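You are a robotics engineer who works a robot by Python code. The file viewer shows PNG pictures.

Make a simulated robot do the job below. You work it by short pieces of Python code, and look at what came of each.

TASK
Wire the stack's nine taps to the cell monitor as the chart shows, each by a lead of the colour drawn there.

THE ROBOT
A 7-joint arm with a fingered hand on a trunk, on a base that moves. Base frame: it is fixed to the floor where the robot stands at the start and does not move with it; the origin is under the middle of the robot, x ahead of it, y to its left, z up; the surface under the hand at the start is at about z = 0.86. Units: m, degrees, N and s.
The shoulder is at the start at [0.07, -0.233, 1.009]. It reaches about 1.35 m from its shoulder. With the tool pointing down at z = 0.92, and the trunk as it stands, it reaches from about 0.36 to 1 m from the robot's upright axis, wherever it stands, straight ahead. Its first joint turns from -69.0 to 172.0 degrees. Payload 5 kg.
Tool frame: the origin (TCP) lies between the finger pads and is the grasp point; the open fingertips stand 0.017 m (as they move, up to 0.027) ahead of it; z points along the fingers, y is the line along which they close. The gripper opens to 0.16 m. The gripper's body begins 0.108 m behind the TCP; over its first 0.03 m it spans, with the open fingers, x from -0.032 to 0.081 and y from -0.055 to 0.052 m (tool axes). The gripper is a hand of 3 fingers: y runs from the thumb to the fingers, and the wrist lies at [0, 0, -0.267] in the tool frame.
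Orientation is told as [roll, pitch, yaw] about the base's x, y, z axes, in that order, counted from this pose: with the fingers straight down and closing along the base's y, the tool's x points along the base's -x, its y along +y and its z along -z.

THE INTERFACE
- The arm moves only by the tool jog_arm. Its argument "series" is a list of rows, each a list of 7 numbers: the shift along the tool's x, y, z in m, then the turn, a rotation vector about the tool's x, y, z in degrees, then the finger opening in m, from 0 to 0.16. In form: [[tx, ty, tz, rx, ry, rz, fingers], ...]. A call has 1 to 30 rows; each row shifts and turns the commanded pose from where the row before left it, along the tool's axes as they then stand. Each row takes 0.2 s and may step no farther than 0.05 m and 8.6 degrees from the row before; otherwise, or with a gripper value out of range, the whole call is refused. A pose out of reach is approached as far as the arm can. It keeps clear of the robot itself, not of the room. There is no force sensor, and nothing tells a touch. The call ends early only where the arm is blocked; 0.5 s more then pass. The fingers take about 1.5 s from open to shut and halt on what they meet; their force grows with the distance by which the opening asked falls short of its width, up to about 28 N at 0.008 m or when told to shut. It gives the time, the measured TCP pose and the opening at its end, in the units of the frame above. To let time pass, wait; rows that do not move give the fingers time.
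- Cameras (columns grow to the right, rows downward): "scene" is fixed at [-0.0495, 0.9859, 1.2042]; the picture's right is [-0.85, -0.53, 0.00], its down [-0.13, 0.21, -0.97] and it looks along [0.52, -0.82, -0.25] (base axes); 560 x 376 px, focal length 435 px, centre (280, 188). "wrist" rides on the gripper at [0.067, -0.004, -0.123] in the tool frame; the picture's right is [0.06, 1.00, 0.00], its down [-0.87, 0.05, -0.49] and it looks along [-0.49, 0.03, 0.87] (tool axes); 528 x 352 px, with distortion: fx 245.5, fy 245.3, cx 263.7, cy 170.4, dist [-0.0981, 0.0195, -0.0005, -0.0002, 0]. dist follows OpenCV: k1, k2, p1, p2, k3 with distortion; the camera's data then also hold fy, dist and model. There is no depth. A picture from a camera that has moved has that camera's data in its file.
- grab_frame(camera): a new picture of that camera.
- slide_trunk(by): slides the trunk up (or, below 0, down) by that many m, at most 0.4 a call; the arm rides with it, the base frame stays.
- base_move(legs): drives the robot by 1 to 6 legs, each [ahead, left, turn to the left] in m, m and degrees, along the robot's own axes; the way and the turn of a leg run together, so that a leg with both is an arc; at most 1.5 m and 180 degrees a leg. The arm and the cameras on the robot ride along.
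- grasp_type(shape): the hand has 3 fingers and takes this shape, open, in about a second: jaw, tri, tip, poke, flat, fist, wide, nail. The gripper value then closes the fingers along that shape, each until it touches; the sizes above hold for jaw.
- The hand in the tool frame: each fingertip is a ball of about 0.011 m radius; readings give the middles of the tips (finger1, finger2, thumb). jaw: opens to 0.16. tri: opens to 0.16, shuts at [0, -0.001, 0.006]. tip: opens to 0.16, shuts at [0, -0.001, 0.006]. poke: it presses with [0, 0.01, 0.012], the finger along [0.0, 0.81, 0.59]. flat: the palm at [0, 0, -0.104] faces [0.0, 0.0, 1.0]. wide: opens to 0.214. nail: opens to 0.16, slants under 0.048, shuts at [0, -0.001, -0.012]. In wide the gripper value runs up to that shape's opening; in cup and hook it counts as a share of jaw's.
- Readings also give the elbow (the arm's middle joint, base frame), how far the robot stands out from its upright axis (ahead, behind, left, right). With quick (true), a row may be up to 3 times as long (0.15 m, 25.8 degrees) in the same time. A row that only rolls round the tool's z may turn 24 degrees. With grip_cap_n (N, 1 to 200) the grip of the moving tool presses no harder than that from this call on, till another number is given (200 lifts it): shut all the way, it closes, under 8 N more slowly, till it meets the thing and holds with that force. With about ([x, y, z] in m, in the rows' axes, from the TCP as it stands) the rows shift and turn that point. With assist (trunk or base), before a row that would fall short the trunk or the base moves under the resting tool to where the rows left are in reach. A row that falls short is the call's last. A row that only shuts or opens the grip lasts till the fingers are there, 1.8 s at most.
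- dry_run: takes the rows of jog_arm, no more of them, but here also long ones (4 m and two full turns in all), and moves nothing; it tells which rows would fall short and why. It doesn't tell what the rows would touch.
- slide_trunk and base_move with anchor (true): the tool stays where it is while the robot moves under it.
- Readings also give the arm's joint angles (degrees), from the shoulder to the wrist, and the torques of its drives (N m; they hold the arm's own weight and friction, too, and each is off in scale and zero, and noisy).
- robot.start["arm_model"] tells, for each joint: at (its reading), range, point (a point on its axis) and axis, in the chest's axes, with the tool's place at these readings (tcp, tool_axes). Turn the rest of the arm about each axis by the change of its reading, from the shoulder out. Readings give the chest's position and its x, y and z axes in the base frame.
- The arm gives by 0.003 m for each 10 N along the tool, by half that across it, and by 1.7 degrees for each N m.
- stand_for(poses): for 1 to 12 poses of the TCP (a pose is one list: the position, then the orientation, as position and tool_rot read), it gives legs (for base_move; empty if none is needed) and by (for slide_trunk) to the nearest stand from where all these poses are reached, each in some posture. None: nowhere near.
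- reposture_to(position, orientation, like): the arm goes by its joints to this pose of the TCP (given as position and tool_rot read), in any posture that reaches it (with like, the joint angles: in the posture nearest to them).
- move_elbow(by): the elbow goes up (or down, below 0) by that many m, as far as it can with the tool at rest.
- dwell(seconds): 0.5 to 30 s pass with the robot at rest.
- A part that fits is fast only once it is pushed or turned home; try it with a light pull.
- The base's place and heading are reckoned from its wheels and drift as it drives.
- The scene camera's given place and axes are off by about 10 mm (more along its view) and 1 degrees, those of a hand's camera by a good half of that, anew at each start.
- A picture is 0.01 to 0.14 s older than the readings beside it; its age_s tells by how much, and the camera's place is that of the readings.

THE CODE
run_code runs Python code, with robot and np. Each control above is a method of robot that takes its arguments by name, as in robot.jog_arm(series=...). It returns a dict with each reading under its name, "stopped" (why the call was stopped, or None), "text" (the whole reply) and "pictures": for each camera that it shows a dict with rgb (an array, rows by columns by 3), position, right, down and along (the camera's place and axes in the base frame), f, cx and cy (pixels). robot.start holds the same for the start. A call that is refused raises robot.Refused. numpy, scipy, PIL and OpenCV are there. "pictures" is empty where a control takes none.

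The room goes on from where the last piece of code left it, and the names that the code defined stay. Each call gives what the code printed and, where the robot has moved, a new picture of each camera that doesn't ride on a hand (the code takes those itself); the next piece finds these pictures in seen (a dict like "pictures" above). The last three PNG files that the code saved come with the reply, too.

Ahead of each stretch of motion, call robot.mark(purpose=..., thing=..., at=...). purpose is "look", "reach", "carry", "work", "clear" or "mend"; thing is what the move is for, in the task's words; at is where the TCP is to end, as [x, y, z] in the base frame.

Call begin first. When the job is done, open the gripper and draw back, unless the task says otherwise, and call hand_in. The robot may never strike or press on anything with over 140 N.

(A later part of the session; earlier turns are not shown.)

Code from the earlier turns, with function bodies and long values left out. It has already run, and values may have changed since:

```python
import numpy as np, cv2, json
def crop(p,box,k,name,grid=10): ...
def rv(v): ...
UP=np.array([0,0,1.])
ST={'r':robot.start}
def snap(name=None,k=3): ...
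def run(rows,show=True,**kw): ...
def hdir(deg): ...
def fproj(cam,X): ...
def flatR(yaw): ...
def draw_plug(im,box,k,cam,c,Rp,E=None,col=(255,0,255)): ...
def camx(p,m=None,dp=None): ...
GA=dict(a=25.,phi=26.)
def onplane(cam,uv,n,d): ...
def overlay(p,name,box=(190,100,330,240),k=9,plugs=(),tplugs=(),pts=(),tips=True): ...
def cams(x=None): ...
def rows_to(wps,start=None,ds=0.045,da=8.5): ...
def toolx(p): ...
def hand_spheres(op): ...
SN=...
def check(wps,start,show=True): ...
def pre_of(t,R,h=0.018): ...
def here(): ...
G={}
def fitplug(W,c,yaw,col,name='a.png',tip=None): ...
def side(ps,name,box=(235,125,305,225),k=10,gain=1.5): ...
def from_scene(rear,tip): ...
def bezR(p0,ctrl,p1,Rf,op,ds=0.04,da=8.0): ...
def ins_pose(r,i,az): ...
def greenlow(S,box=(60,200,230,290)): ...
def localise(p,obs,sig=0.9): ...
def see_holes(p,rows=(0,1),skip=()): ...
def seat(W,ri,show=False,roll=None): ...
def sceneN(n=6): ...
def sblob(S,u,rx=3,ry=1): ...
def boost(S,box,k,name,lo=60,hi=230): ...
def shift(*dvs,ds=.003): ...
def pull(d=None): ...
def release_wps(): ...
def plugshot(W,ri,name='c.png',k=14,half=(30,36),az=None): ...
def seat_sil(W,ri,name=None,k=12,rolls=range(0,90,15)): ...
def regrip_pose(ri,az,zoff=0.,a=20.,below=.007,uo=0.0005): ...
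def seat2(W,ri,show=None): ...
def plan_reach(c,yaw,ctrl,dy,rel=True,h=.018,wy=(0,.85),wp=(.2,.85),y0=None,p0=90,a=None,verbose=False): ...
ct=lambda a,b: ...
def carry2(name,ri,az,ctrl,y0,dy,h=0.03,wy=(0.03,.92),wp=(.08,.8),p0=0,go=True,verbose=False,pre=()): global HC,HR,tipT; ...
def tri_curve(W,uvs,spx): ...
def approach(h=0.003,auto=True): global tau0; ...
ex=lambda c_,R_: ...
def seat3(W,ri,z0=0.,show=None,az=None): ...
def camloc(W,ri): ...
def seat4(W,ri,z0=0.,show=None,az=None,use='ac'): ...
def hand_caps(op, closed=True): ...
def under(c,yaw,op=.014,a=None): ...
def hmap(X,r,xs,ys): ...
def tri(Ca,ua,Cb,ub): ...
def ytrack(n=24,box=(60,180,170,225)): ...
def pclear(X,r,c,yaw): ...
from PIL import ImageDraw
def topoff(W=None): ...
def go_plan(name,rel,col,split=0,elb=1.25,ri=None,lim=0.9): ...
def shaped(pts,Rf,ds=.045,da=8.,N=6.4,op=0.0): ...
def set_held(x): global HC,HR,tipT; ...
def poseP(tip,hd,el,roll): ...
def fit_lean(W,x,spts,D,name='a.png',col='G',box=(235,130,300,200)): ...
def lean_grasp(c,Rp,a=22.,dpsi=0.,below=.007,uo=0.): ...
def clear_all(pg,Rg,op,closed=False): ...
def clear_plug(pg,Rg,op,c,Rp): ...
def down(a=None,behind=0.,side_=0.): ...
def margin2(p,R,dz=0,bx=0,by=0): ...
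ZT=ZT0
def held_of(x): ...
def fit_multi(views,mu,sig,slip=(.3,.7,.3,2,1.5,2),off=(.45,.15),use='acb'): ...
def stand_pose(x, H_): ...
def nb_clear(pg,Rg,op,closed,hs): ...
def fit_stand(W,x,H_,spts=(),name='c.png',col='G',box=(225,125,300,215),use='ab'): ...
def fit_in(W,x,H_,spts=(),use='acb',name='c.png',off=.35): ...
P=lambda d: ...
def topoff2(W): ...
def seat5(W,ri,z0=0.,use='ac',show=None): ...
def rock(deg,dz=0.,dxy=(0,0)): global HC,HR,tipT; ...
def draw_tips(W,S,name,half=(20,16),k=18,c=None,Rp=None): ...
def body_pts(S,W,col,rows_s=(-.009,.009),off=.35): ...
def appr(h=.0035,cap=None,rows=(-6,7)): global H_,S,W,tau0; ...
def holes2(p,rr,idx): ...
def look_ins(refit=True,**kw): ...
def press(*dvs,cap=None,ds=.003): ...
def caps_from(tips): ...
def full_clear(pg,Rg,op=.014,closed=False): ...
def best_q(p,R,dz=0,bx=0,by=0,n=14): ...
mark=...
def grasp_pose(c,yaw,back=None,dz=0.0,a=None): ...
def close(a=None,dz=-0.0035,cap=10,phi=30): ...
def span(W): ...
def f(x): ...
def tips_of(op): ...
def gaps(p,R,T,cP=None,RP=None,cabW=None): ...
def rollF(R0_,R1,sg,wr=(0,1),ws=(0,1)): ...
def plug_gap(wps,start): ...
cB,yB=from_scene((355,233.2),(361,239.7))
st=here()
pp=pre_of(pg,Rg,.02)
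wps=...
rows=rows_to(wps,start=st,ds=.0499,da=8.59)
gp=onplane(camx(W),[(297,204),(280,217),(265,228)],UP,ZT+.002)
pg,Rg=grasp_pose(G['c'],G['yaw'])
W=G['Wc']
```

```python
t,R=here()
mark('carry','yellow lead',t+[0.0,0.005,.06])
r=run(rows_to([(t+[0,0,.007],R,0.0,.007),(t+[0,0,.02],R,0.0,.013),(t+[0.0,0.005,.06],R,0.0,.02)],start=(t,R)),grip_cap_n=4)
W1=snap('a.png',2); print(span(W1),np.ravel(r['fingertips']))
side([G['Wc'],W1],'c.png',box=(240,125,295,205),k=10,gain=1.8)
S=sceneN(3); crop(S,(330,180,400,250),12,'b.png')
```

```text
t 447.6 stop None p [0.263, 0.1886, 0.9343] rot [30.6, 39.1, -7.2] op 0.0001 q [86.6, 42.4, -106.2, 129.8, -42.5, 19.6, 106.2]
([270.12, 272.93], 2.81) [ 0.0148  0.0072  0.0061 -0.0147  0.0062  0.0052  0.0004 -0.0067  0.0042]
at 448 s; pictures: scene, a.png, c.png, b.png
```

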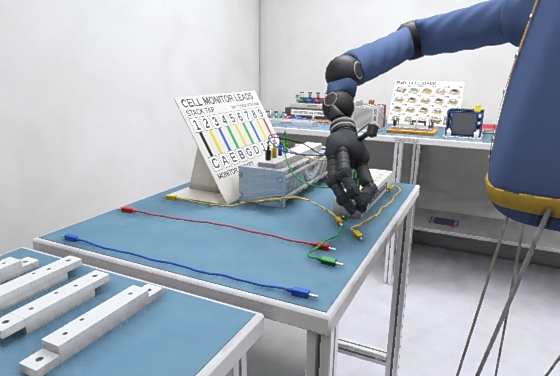

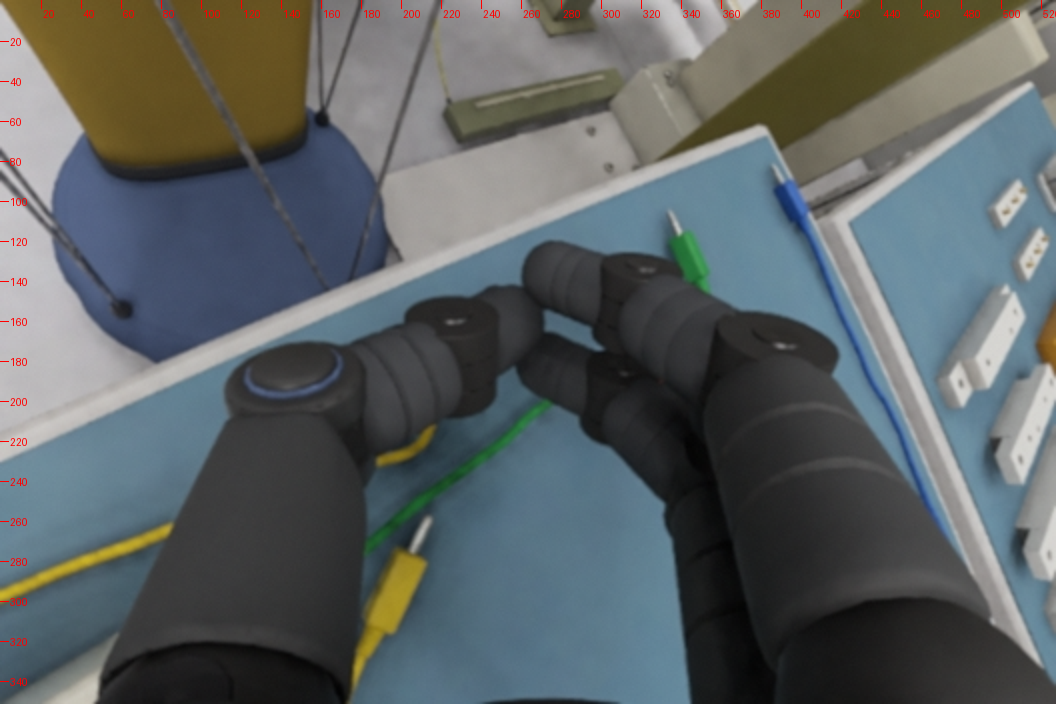

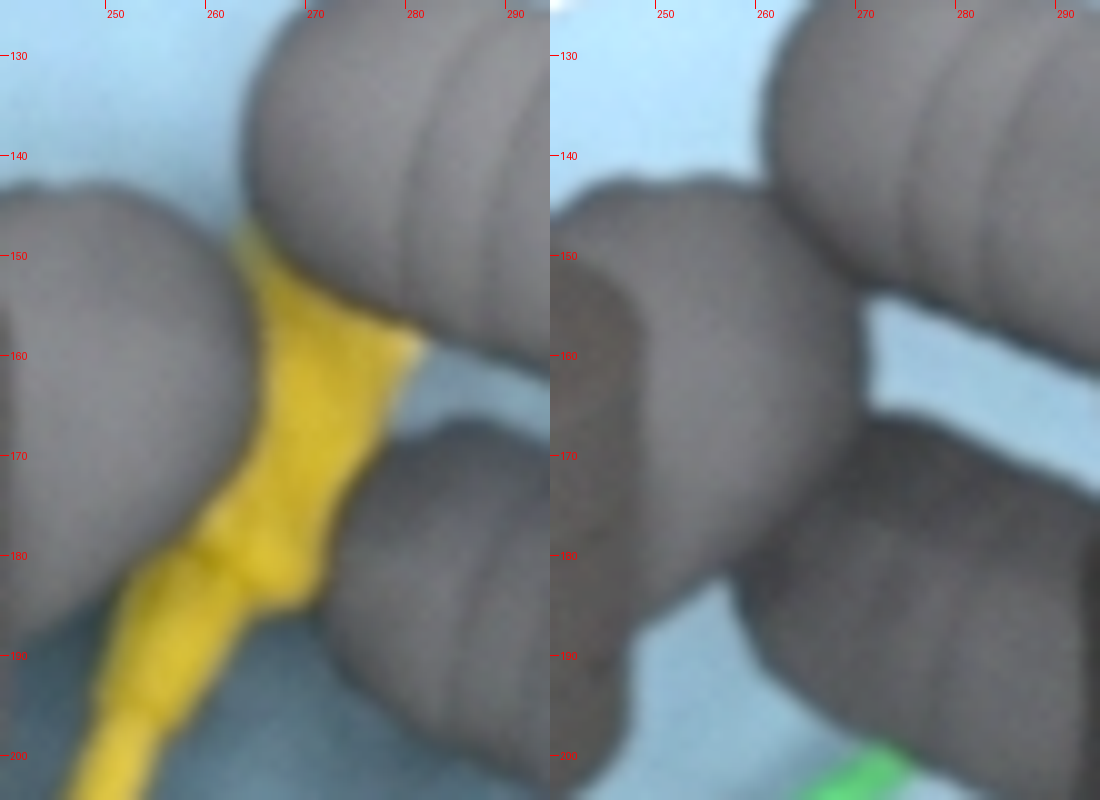

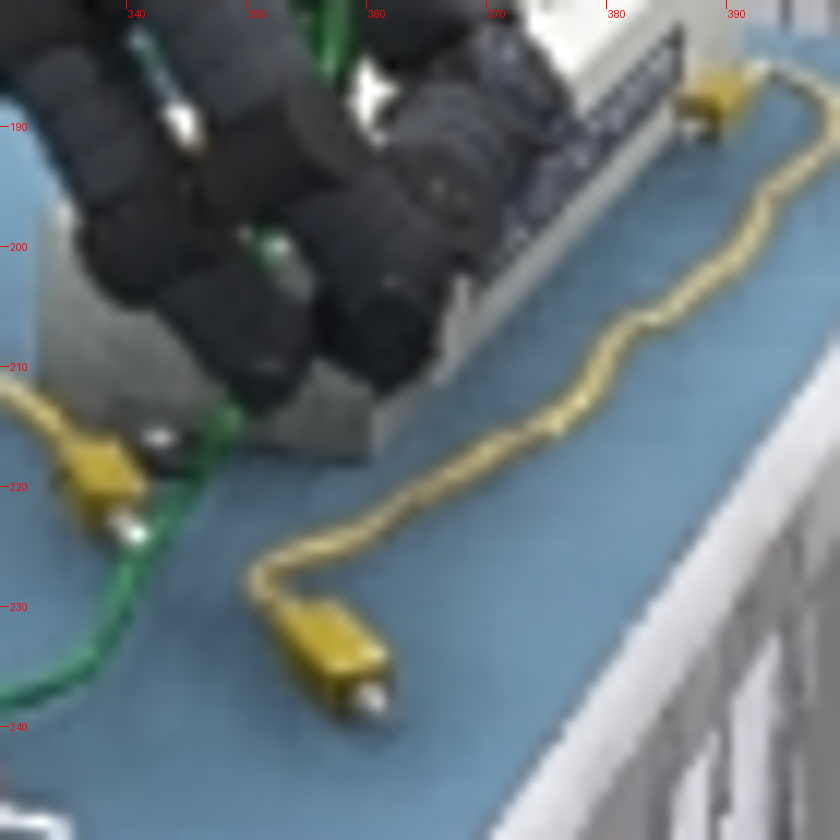

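```python
print(ST['r']['text'][:600])
t,R=here(); pg,Rg=grasp_pose(G['c'],G['yaw']); pp=pre_of(pg,Rg,.02)
mark('mend','yellow lead, its free plug on the strip',pg)
r=run(rows_to([((t+pp)/2,Rg,.014),(pp,Rg,.014)],start=(t,R)),False,grip_cap_n=10)
W=snap(); fitplug(W,G['c'],G['yaw'],'Y','a.png'); print(np.ravel(W['tips']))
```

```text
time: 447.6
position: [0.263, 0.1886, 0.9343]
tool_rot: [30.6, 39.1, -7.2]
opening: 0.0001
shape: jaw
fingertips: [[0.0148, 0.0072, 0.0061], [-0.0147, 0.0062, 0.0052], [0.0004, -0.0067, 0.0042]]
joint angles: [86.6, 42.4, -106.2, 129.8, -42.5, 19.6, 106.2]
joint torques: [37.64, 2.87, 21.26, 4.31, 2.83, 1.07, -0.02]
elbow: [0.3547, -0.4242, 1.2921]
joints allow a turn about the tool's z of: [60.0, -280.0]
trunk travel left (down, up): [-0.719, 0.221]
robot x, y, heading: [-0.1484, 0.1646, -0.1]
stands out: [0.619, 0.28, 0.28, 0.679]
chest position: [-0.1439, 0.1563, 1.3287]
chest axes: [[1.0, 
plug [0.2573 0.1921 0.8663] 133.3 59 rms 0.39 tip None
[ 0.0148  0.0176  0.0069 -0.0163  0.0169  0.0064 -0.0009 -0.019   0.0051]
at 448 s; pictures: scene, a.png
```

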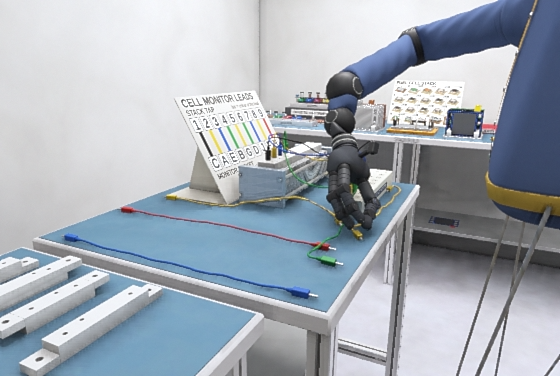

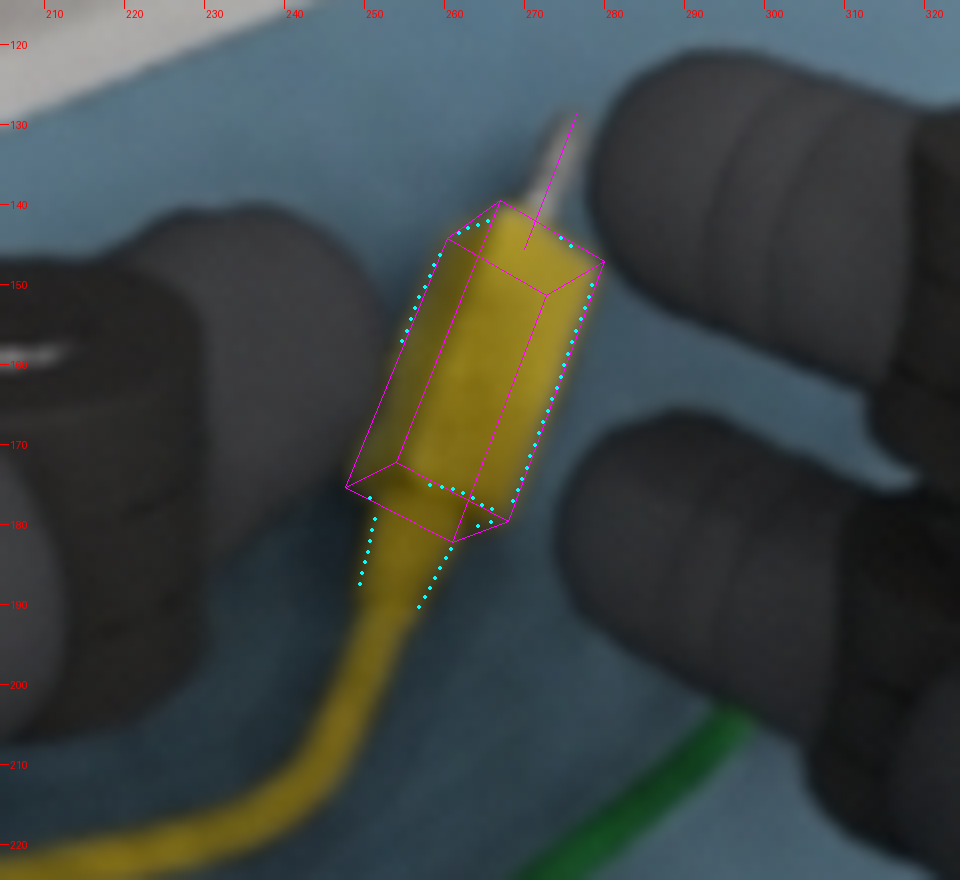

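```python
G['dyaw']=-4; G['back']=.0058
down()
close(phi=31)
W=G['Wc']; print(span(W)); side([G['W'],W],'c.png',box=(240,125,295,205),k=10,gain=1.8)
```

```text
plug [0.259  0.1914 0.8663] 133.7 55 rms 0.35 tip None
err (p,s,u) [-0.4  0.4  0.7] F 4.0
closed 0.0107 [ 0.0148  0.0088  0.0039 -0.0148  0.0155  0.0045  0.0002 -0.0113  0.0018] gap 30.8 F 26.4 h f1 f2 th [30.3 13.8 14.6] unmoved plug (p,s,u) [  4.8  -4.5 -14.4]
tips from the plug [[10.0, 4.0, 24.6], [-5.7, -16.1, 8.1], [-6.2, 14.7, 8.9]]
([265.03, 272.35], 7.32)
at 451 s; pictures: scene, a.png, c.png
```

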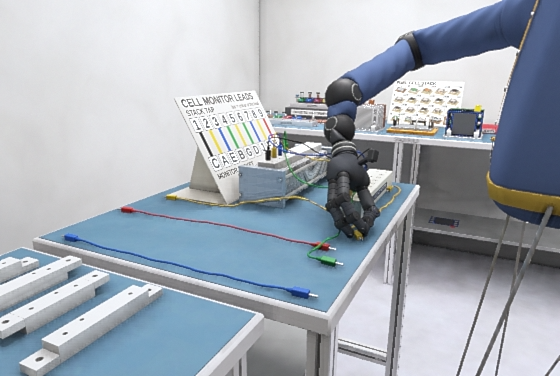

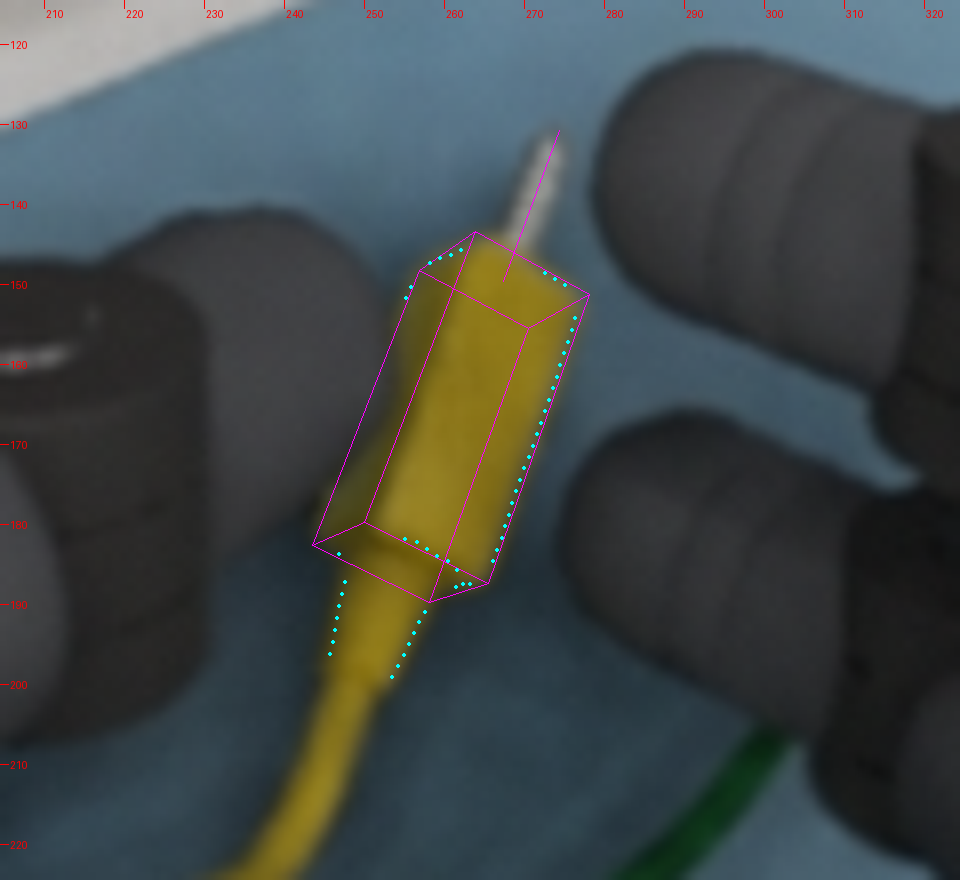

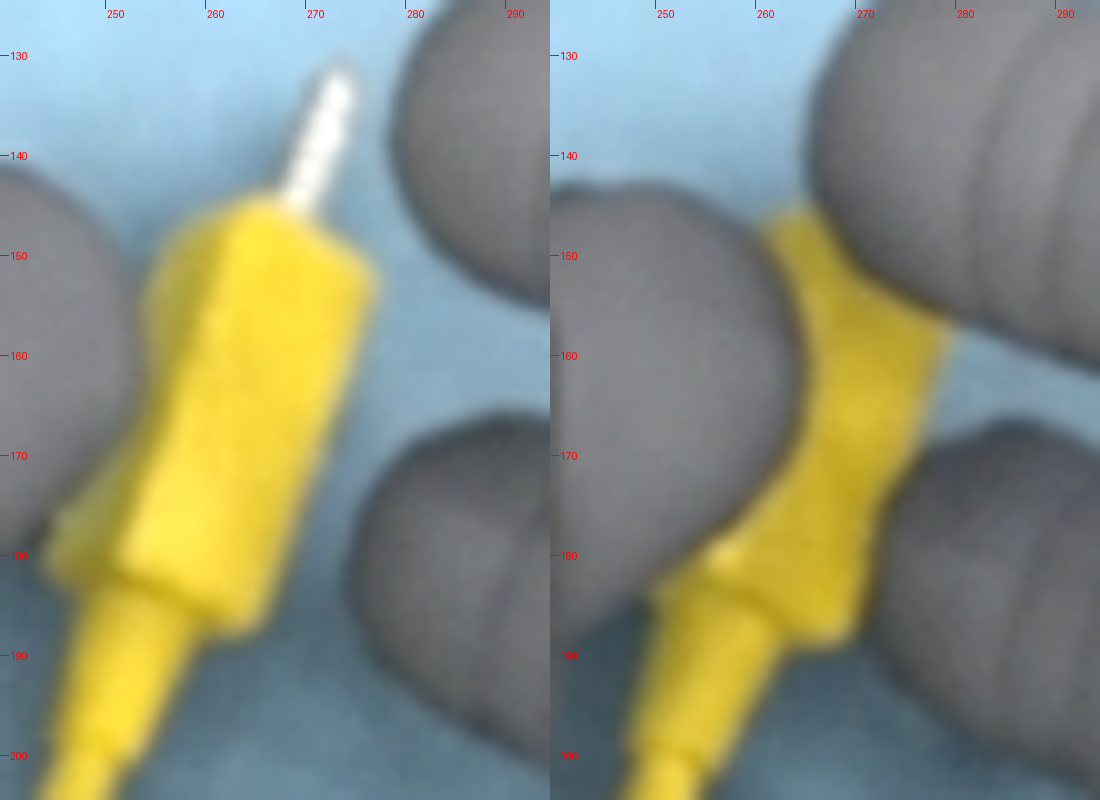

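```python
S=sceneN(6); box=np.array((340,215,380,248)); k=26
im=crop((255*np.clip(S['f32']*1.4/255,0,1)**.7).astype(np.uint8),tuple(box),k,None,grid=5); d=ImageDraw.Draw(im)
t,R=toolx(G['Wc']); T=t+np.array(G['Wc']['tips'])@R.T
for X,r_ in zip(T,(.0103,.0103,.011)):
    u=fproj(cams(),X)[0]; rr=r_*435/((X-cams()[0])@cams()[1][:,2])*k; x_,y_=(u-box[:2]+.5)*k; d.ellipse([x_-rr,y_-rr,x_+rr,y_+rr],outline=(255,0,0))
draw_plug(im,box,k,cams(),G['c'],flatR(G['yaw'])); im.save('b.png')
crop(S,(300,130,420,260),8,'a.png')
print(full_clear(t,R,closed=True))
```

```text
{'stack': 92, 'mon': 16, 'chart': 251, 'plugs': 16}
at 451 s; pictures: b.png, a.png
```

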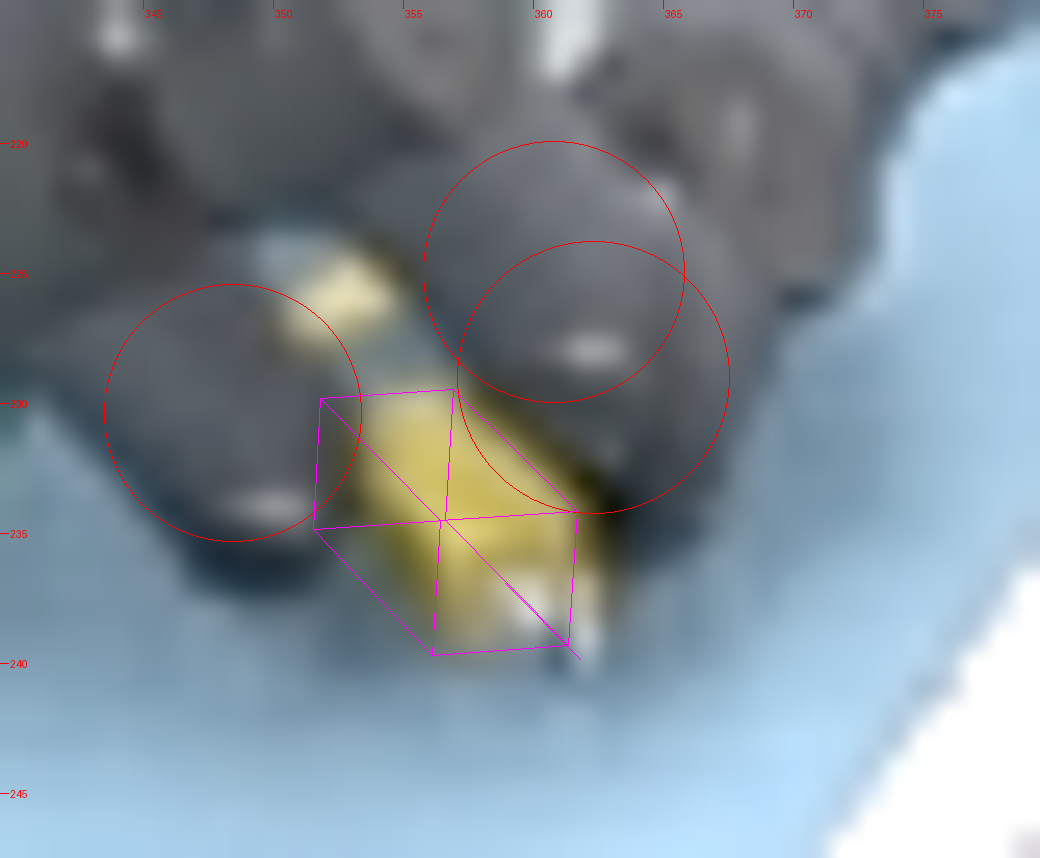

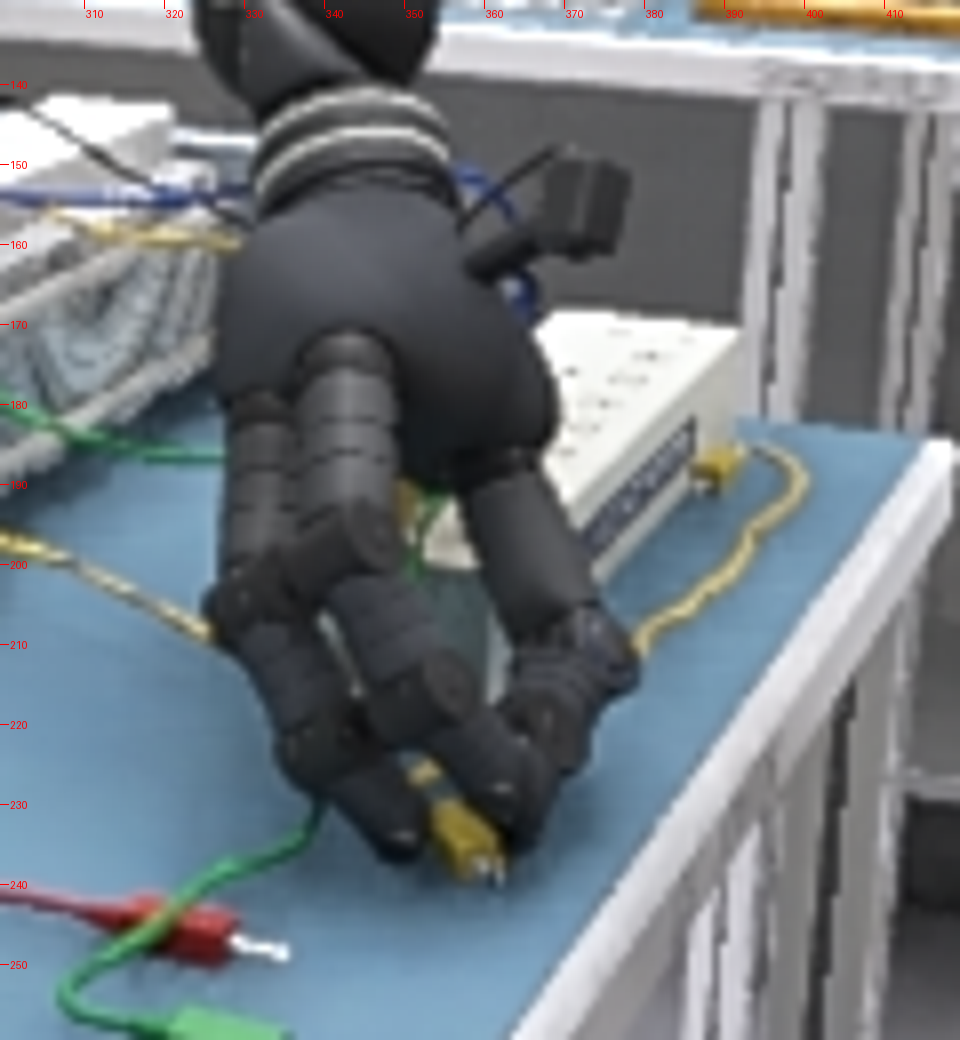

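```python
Wg=dict(G['W']); Wg['rgb']=(255*np.clip(Wg['rgb']*1.8/255,0,1)**.8).astype(np.uint8)
overlay(Wg,'a.png',box=np.array((200,110,340,220)),k=8)
Wg=dict(G['Wc']); Wg['rgb']=(255*np.clip(Wg['rgb']*1.8/255,0,1)**.8).astype(np.uint8)
overlay(Wg,'b.png',box=np.array((200,110,340,220)),k=8,plugs=[(G['c'],flatR(G['yaw']))])
print(G['W']['tips'],G['Wc']['tips'])
print([k for k in robot.start]); print(robot.start['text'][:3000])
```

```text
[[0.0148, 0.0176, 0.0069], [-0.0163, 0.0169, 0.0064], [-0.0003, -0.018, 0.0056]] [[0.0148, 0.0088, 0.0039], [-0.0148, 0.0155, 0.0045], [0.0002, -0.0113, 0.0018]]
['stopped', 'text', 'time', 'position', 'tool_rot', 'opening', 'shape', 'fingertips', 'joint angles', 'joint torques', 'elbow', 'trunk travel left (down, up)', 'robot x, y, heading', 'stands out', 'chest position', 'chest axes', 'pictures', 'arm_model']
time: 0.0
position: [0.6517, 0.2385, 1.1992]
tool_rot: [-0.1, 0.1, 0.1]
opening: 0.1602
shape: jaw
fingertips: [[0.0153, 0.0904, 0.006], [-0.0148, 0.0894, 0.0067], [0.0004, -0.0925, 0.0056]]
joint angles: [151.9, -11.8, -119.6, 67.8, -83.7, 71.1, 65.9]
joint torques: [33.34, 33.9, 6.12, -16.27, 0.0, -0.06, -0.05]
elbow: [0.3447, -0.0846, 1.4802]
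trunk travel left (down, up): [-0.399, 0.541]
robot x, y, heading: [-0.0009, 0.0026, 0.3]
stands out: [0.711, 0.28, 0.341, 0.315]
chest position: [0.0043, -0.0005, 1.0083]
chest axes: [[1.0, 0.0, -0.0035], [0.0, 1.0, 0.0003], [0.0035, -0.0003, 1.0]]
at 451 s; pictures: a.png, b.png
```

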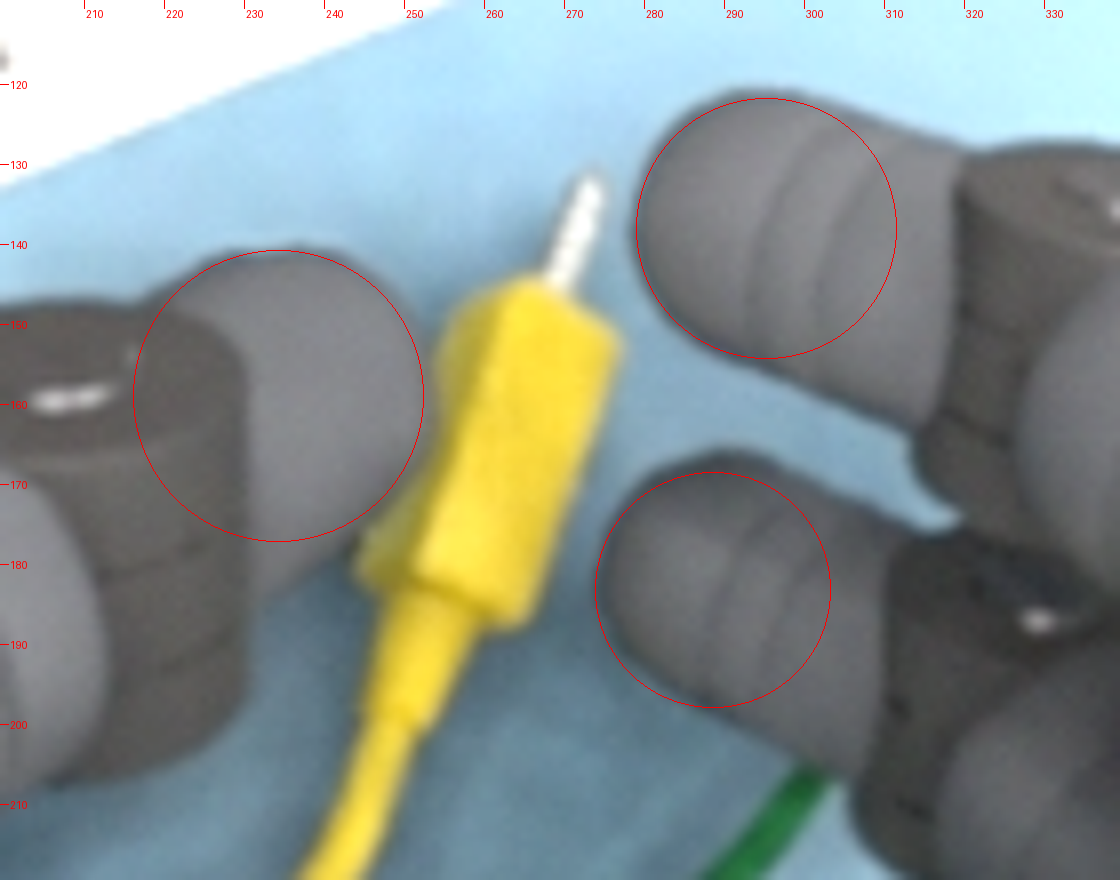

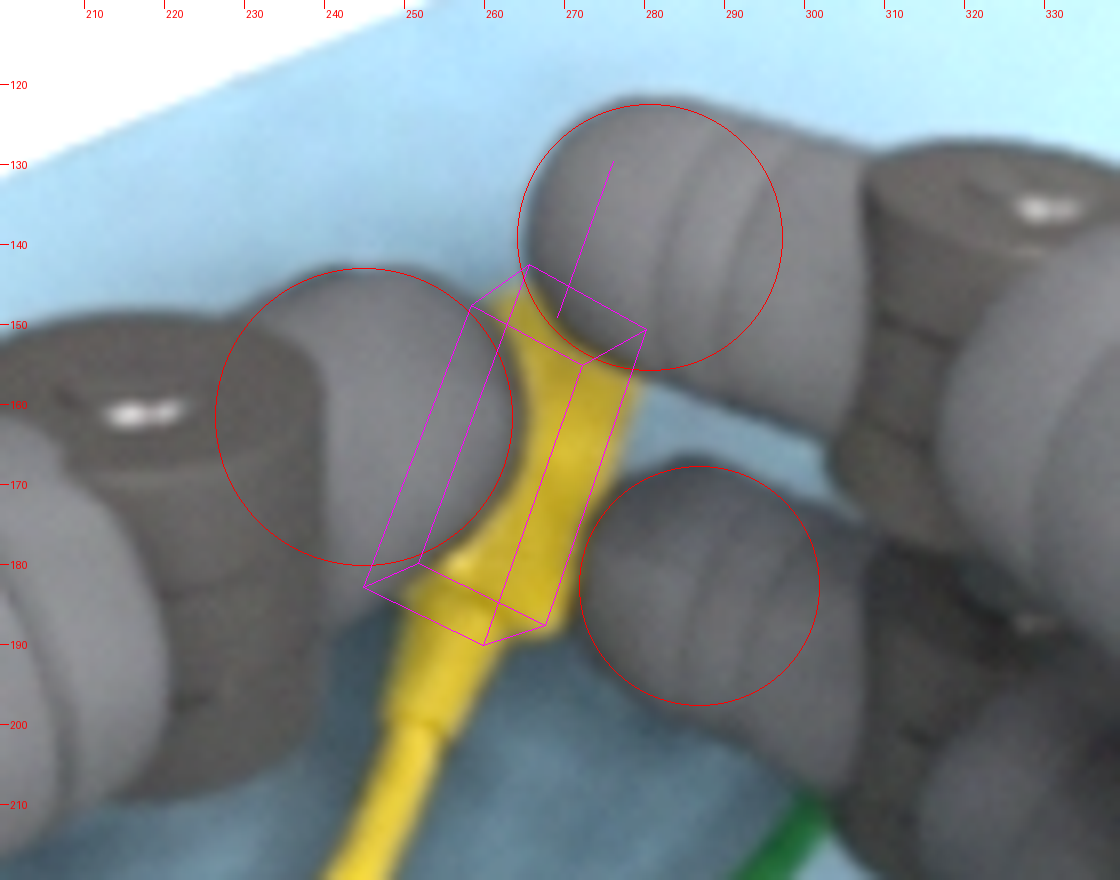

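```python
def tab_clear(pg,Rg,op=.008):
    S_=caps_from(tips_of(op)); z=(pg+S_[:,:3]@Rg.T)[:,2]-S_[:,3]-ZT; k=np.arange(len(S_))%21>=6
    H2=hand_spheres(op); z2=(pg+H2[:,:3]@Rg.T)[:,2]-H2[:,3]-ZT
    return [round(float(z[k&(S_[:,4]==n)].min())*1e3,1) for n in range(3)],{SN[i]:round(float(z2[i])*1e3) for i in range(len(z2))}
G['dyaw']=0
for a in (24,27,30):
    pg,Rg=grasp_pose(np.r_[.257,.212,ZT+.0057],178,a=a,dz=.001); print(a,tab_clear(pg,Rg),full_clear(pg,Rg),best_q(pg,Rg,n=4))
t,R=here(); c0=G['c'].copy(); piv=c0-hdir(G['yaw'])*.006; c1=np.r_[.257,.212,c0[2]]; piv1=c1-hdir(180)*.006
def turned(w,dz): Rz=rv([0,0,np.radians(47*w)]); return piv+(piv1-piv)*w+Rz@(t-piv)+[0,0,dz],Rz@R
wps=[(*turned(0,.0085),0.0,.01)]+[(*turned(w,.010),0.0,.03) for w in np.linspace(0,1,7)[1:]]+[(*turned(1,.008),.016,.03)]
check(wps,(t,R)); print(plug_gap(wps,(t,R))); rows=rows_to(wps,start=(t,R)); print(len(rows),robot.dry_run(series=rows)['text'].split('\n')[0])
```

```text
24 ([37.0, 14.1, -1.1], {'th': -5, 'thD': -3, 'thP': -3, 'thM': 15, 'f1': 23, 'f1D': 36, 'f1P': 56, 'f1M': 67, 'f2': -1, 'f2D': 13, 'f2P': 33, 'f2M': 44, 'palm': 40, 'box': 48, 'cam': 97, 'w': 72, 'j6': 78}) {'stack': 25, 'mon': 61, 'chart': 95, 'plugs': 61} (20, [88, 12, -120, 98, -64, 60, 53])
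27 ([37.0, 14.7, 0.3], {'th': -5, 'thD': -1, 'thP': 1, 'thM': 20, 'f1': 22, 'f1D': 36, 'f1P': 57, 'f1M': 70, 'f2': -1, 'f2D': 13, 'f2P': 35, 'f2M': 47, 'palm': 47, 'box': 55, 'cam': 102, 'w': 83, 'j6': 91}) {'stack': 31, 'mon': 61, 'chart': 106, 'plugs': 64} (20, [88, 13, -119, 100, -64, 56, 55])
30 ([36.9, 15.2, 1.7], {'th': -4, 'thD': 0, 'thP': 4, 'thM': 24, 'f1': 21, 'f1D': 36, 'f1P': 58, 'f1M': 73, 'f2': -1, 'f2D': 14, 'f2P': 36, 'f2M': 51, 'palm': 54, 'box': 62, 'cam': 107, 'w': 94, 'j6': 104}) {'stack': 39, 'mon': 61, 'chart': 118, 'plugs': 68} (20, [88, 13, -118, 102, -64, 53, 57])
{'stack': (0.073, 'j6'), 'mon': (0.021, 'thM'), 'chart': (0.185, 'j6'), 'table': (0.025, 'f2D')} ik 0.0 [  90.   17. -112.  110.  -64.   40.   65.]
(0.018, 0)
8 every row is in reach
at 451 s; pictures: scene
```

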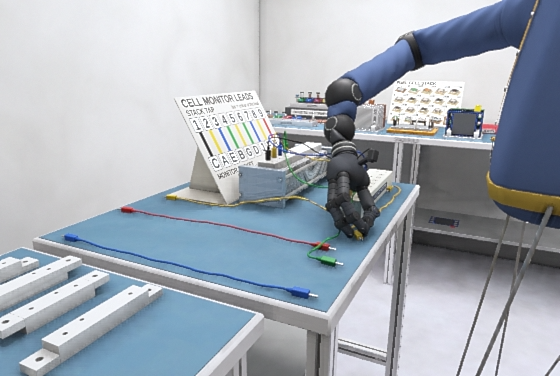

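```python
c1=np.r_[.251,.214,c0[2]]; piv1=c1-hdir(180)*.006
wps=[(*turned(0,.0085),0.0,.01)]+[(*turned(w,.010),0.0,.03) for w in np.linspace(0,1,7)[1:]]+[(*turned(1,.008),0.0,.03),(*turned(1,.009),.016,.03)]
GA.update(a=29,phi=32); G['dyaw']=0; G['back']=.0075
pg,Rg=grasp_pose(c1,178); pp=pre_of(pg,Rg,.018)
wps+=[(turned(1,.02)[0],turned(1,0)[1],.016,.02),(pp,Rg,.014,.02)]
rows=rows_to(wps,start=(t,R))
mark('mend','yellow plug, turned for a deeper pinch',pg)
r=run(rows)
W=snap('b.png',2); fitplug(W,c1,178,'Y','a.png')
```

```text
t 453.5 stop None p [0.2683, 0.2053, 0.8867] rot [43.6, 48.2, 49.9] op 0.0146 q [91.0, 13.2, -119.7, 102.9, -61.0, 55.5, 58.3]
plug [0.2485 0.2166 0.8663] 175.0 58 rms 0.57 tip None
at 453 s; pictures: scene, b.png, a.png
```

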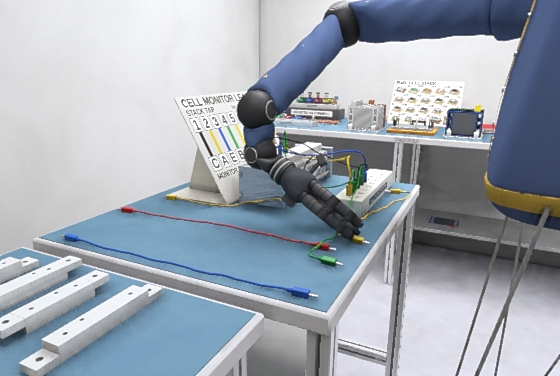

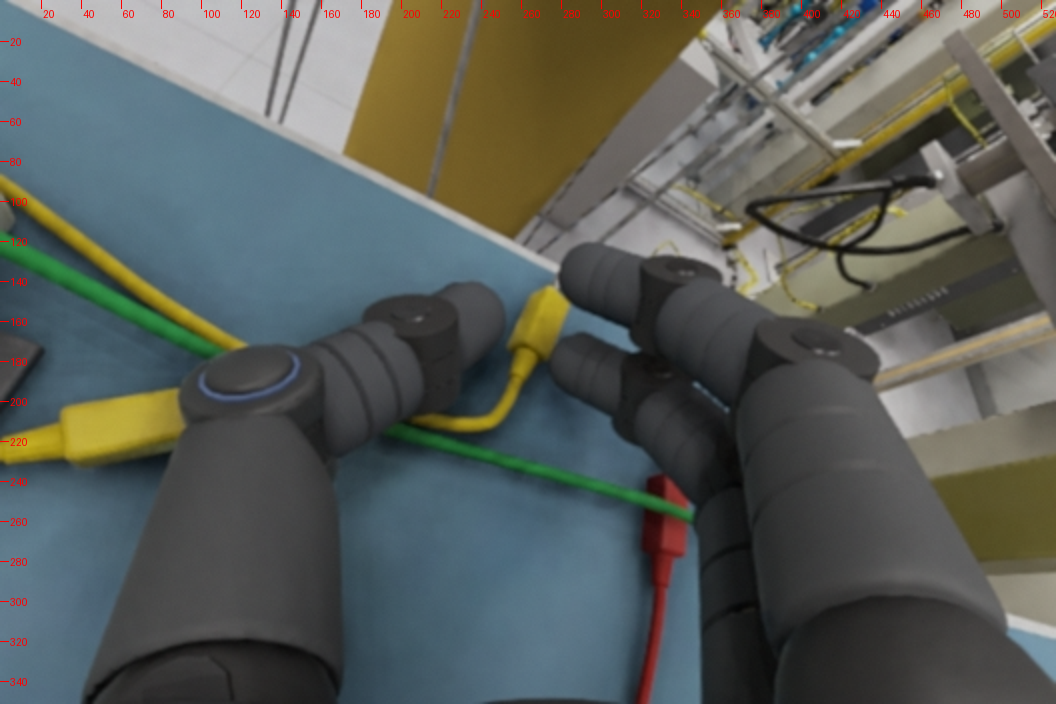

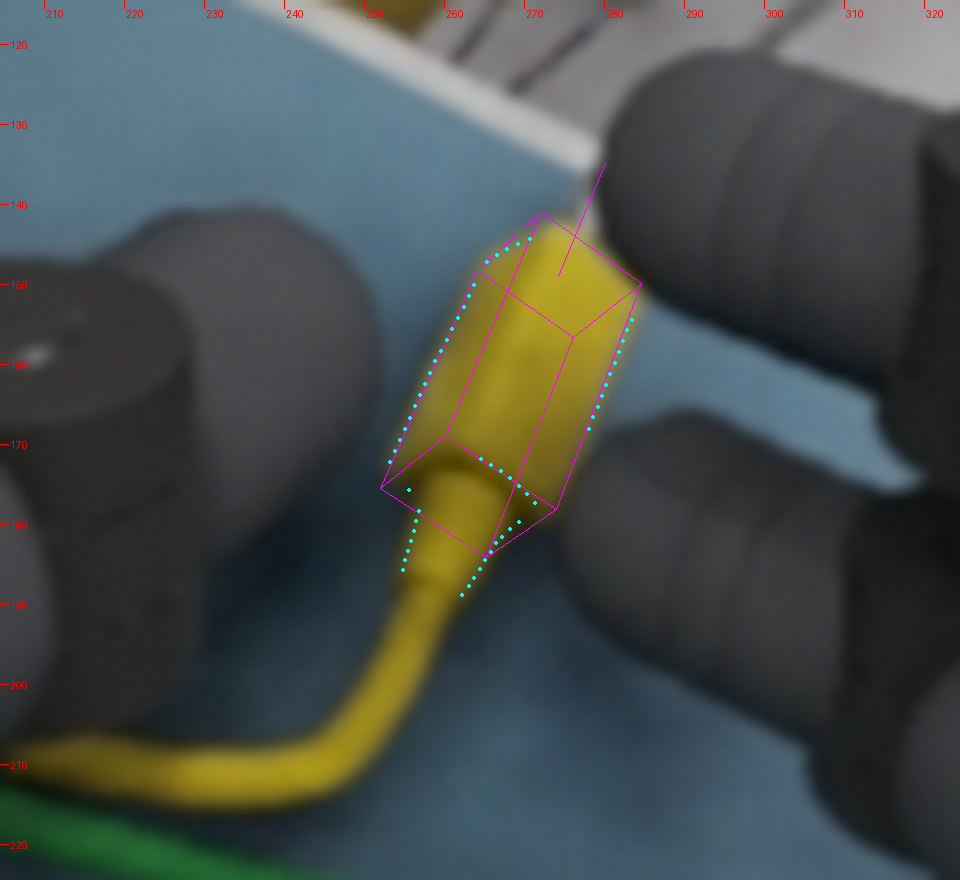

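```python
S=sceneN(4); crop(S,(340,165,420,255),12,'b.png')
cY1=np.array([.331,.132,ZT+.0057]); c_,y_=G['c'].copy(),G['yaw']
print(fproj(camx(W),[cY1,cY1+hdir(130)*.0135,cY1-hdir(130)*.0135]).round())
def over(pg,Rg,c,yaw,op=.008,lift=.004):
    T=np.array(tips_of(op)); S_=caps_from(T); X=pg+S_[:,:3]@Rg.T; X[:,2]+=lift*(S_[:,4]==2)*np.clip(1-(np.arange(len(S_))%21)/20,0,1)
    L=np.abs((X-c)@flatR(yaw))-np.array([.0135,.0057,.0057]); return round(float((np.linalg.norm(np.maximum(L,0),axis=1)-S_[:,3]).min())*1e3,1)
for dy_ in (0,6,12):
    for a in (29,32):
        G['dyaw']=dy_; pg,Rg=grasp_pose(c_,y_,a=a,dz=.001); print(dy_,a,over(pg,Rg,cY1,130),over(pg,Rg,np.array([.293,.2845,ZT+.0057]),181),tab_clear(pg,Rg)[0])
G['dyaw']=0
```

```text
[[ 69. 215.]
 [102. 208.]
 [ 32. 223.]]
0 29 8.1 22.8 [37.0, 15.0, 1.3]
0 32 10.1 23.5 [36.8, 15.5, 2.7]
6 29 11.2 22.3 [37.0, 15.0, 1.3]
6 32 12.8 23.4 [36.8, 15.5, 2.7]
12 29 16.7 22.4 [37.0, 15.0, 1.3]
12 32 17.9 23.8 [36.8, 15.5, 2.7]
at 453 s; pictures: b.png
```

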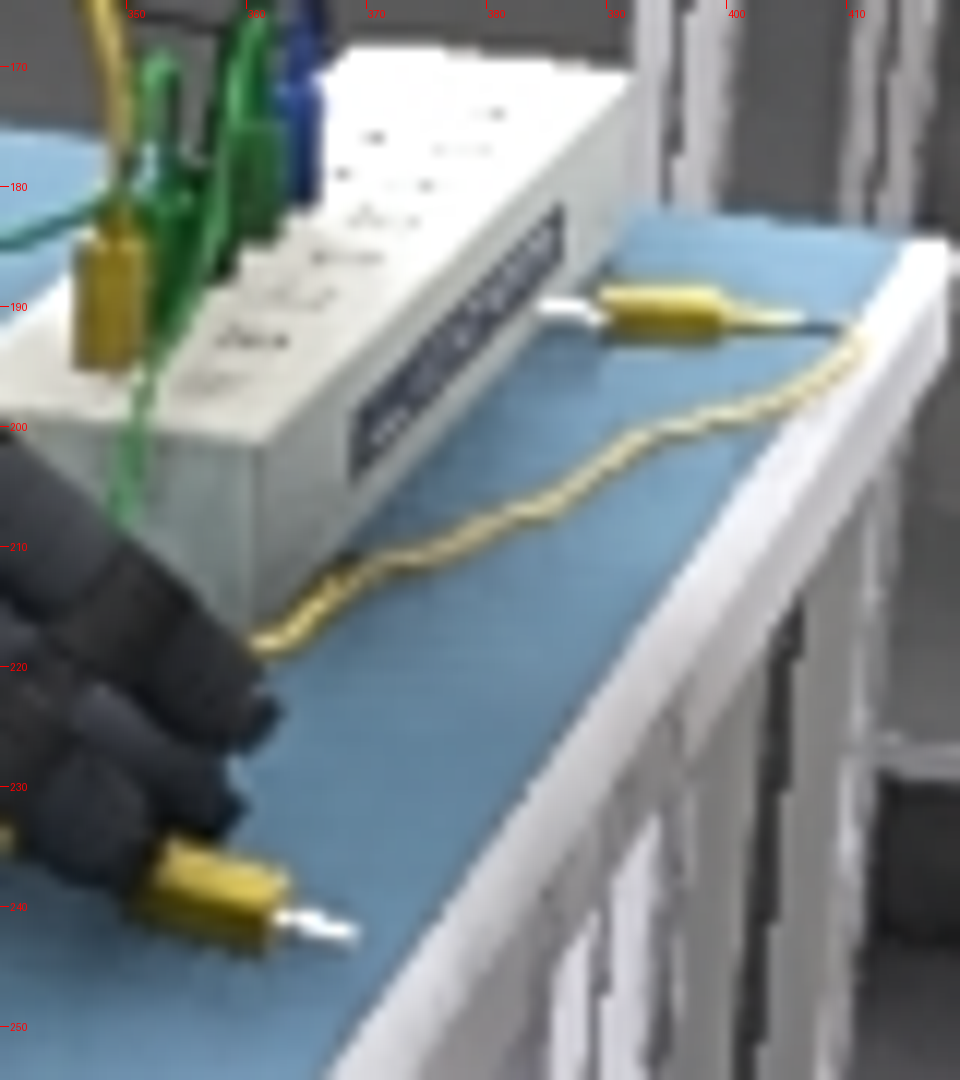

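```python
cA,yA=from_scene((399.6,191.3),(384.5,190)); print(cA,yA)
for yw in (0,15,30,45,60,75):
    pg,Rg=grasp_pose(cA,yw,a=29); print(yw,full_clear(pg,Rg),best_q(pg,Rg,n=5),best_q(pg,Rg,bx=-.12,n=5),best_q(pg,Rg,dz=.12,n=5))
```

```text
len 0.0416
[ 0.2985 -0.1794  0.8663] 15.301309013039264
0 {'stack': 205, 'mon': 11, 'chart': 343, 'plugs': 80} (-63, [-25, 69, -52, 144, 67, -36, 74]) (2, [8, 71, -69, 142, 56, -50, 91]) (9, [-20, 64, -58, 135, 62, -30, 83])
15 {'stack': 204, 'mon': 10, 'chart': 343, 'plugs': 86} (-27, [4, 86, -83, 144, 55, -26, 94]) (5, [22, 84, -80, 139, 34, -35, 112]) (11, [-3, 77, -78, 133, 53, -21, 95])
30 {'stack': 204, 'mon': 10, 'chart': 343, 'plugs': 87} (2, [16, 95, -88, 142, 36, -12, 104]) (9, [30, 89, -84, 135, 19, -17, 117]) (14, [7, 84, -84, 130, 39, -9, 102])
45 {'stack': 200, 'mon': 6, 'chart': 338, 'plugs': 85} (7, [25, 98, -88, 137, 20, 3, 107]) (15, [34, 91, -81, 129, 7, 1, 117]) (18, [14, 87, -84, 126, 25, 4, 103])
60 {'stack': 187, 'mon': -6, 'chart': 327, 'plugs': 84} (13, [31, 99, -85, 131, 5, 17, 105]) (21, [41, 90, -82, 123, -5, 17, 112]) (23, [21, 88, -83, 121, 10, 17, 100])
75 {'stack': 172, 'mon': -16, 'chart': 313, 'plugs': 84} (18, [41, 96, -85, 126, -12, 29, 99]) (28, [46, 86, -80, 116, -20, 31, 104]) (28, [28, 86, -82, 116, -7, 29, 93])
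at 453 s; pictures: none, as the robot has not moved
```

```python
G['dyaw']=0; GA.update(a=29,phi=32); G['back']=.0075
mark('reach','yellow lead',grasp_pose(G['c'],G['yaw'])[0])
down()
close(phi=32)
W=G['Wc']; print(span(W)); side([G['W'],W],'c.png',box=(240,125,295,205),k=10,gain=1.8)
```

```text
plug [0.2468 0.2208 0.8663] 170.1 61 rms 1.22 tip [276.1596 137.6583]
err (p,s,u) [-4.4  2.5  0.2] F 0.4
closed 0.0097 [ 0.0151  0.0088  0.0044 -0.0152  0.015   0.0068  0.     -0.0125  0.0023] gap 31.7 F 31.7 h f1 f2 th [30.2  9.3 10.2] unmoved plug (p,s,u) [  9.7  -6.9 -11.3]
tips from the plug [[2.7, 7.2, 24.5], [-6.2, -13.9, 3.6], [-10.8, 17.5, 4.5]]
([264.73, 273.04], 8.31)
at 456 s; pictures: scene, a.png, c.png
```

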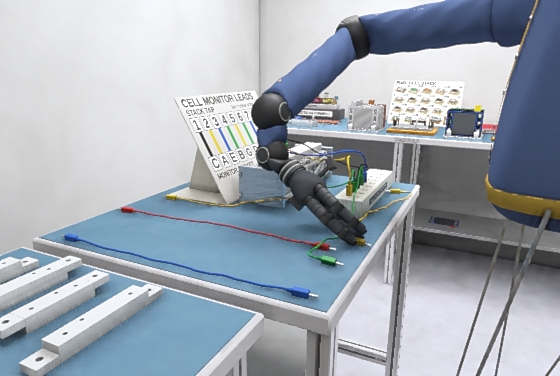

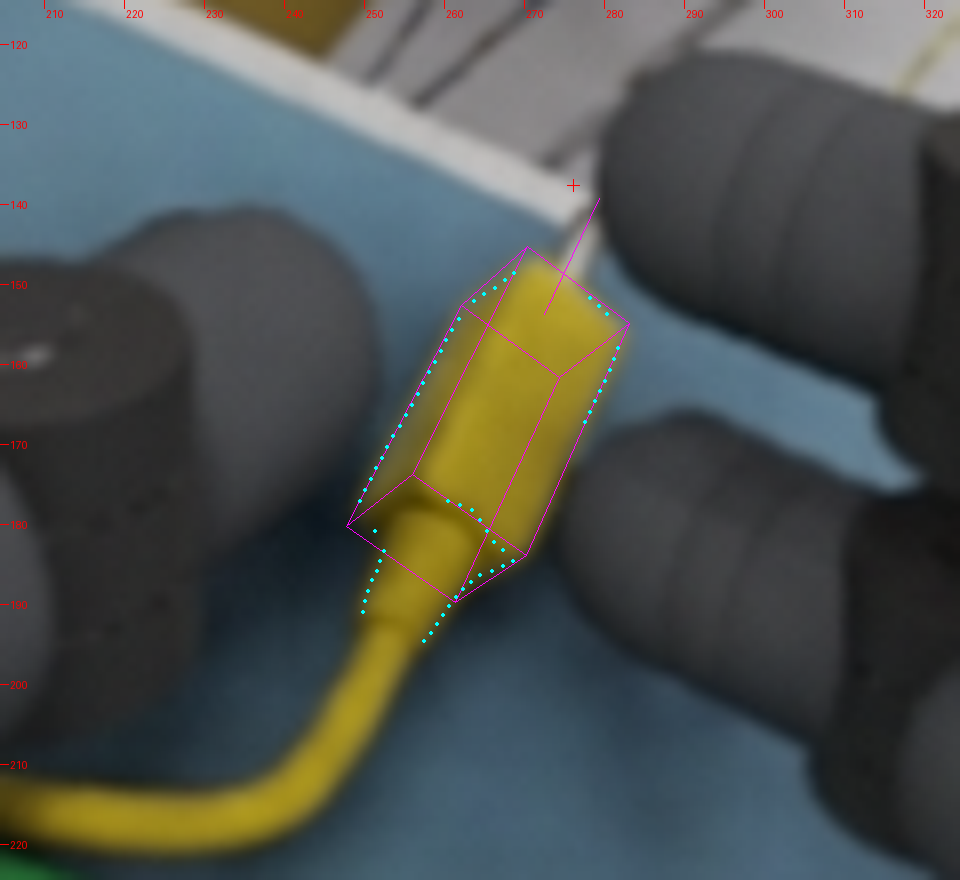

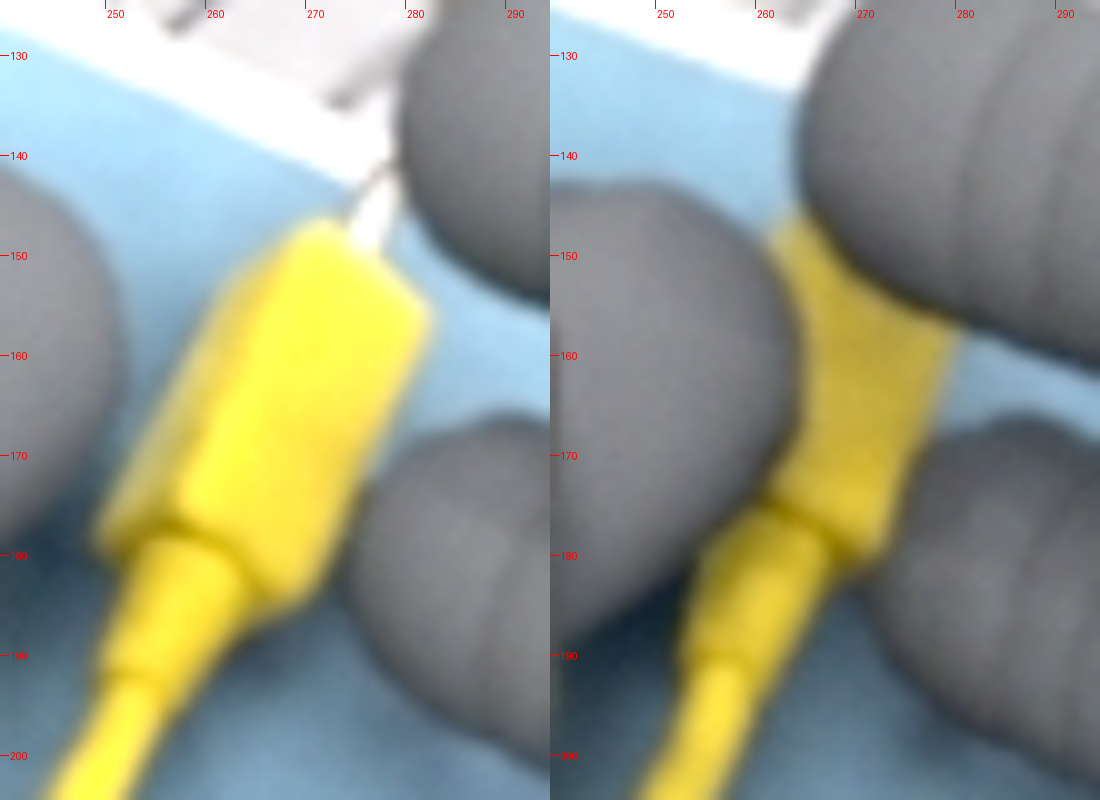

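```python
t,R=here()
mark('carry','yellow lead',t+[0.0,0.0,.04])
r=run(rows_to([(t+[0,0,.007],R,0.0,.007),(t+[0,0,.02],R,0.0,.013),(t+[0.0,0.0,.04],R,0.0,.02)],start=(t,R)),grip_cap_n=10)
W1=snap('a.png',2); print(span(W1),np.ravel(r['fingertips']))
side([G['Wc'],W1],'c.png',box=(240,125,295,205),k=10,gain=1.8)
S=sceneN(3); crop(S,(330,175,420,255),11,'b.png')
```

```text
t 457.2 stop None p [0.2503, 0.2153, 0.9128] rot [43.2, 47.8, 41.6] op 0.0061 q [88.9, 19.9, -113.2, 109.1, -57.3, 51.2, 70.4]
([262.04, 270.4], 8.36) [ 0.0151  0.0097  0.0058 -0.0147  0.0136  0.0064  0.0005 -0.0139  0.0042]
at 459 s; pictures: scene, a.png, c.png, b.png
```

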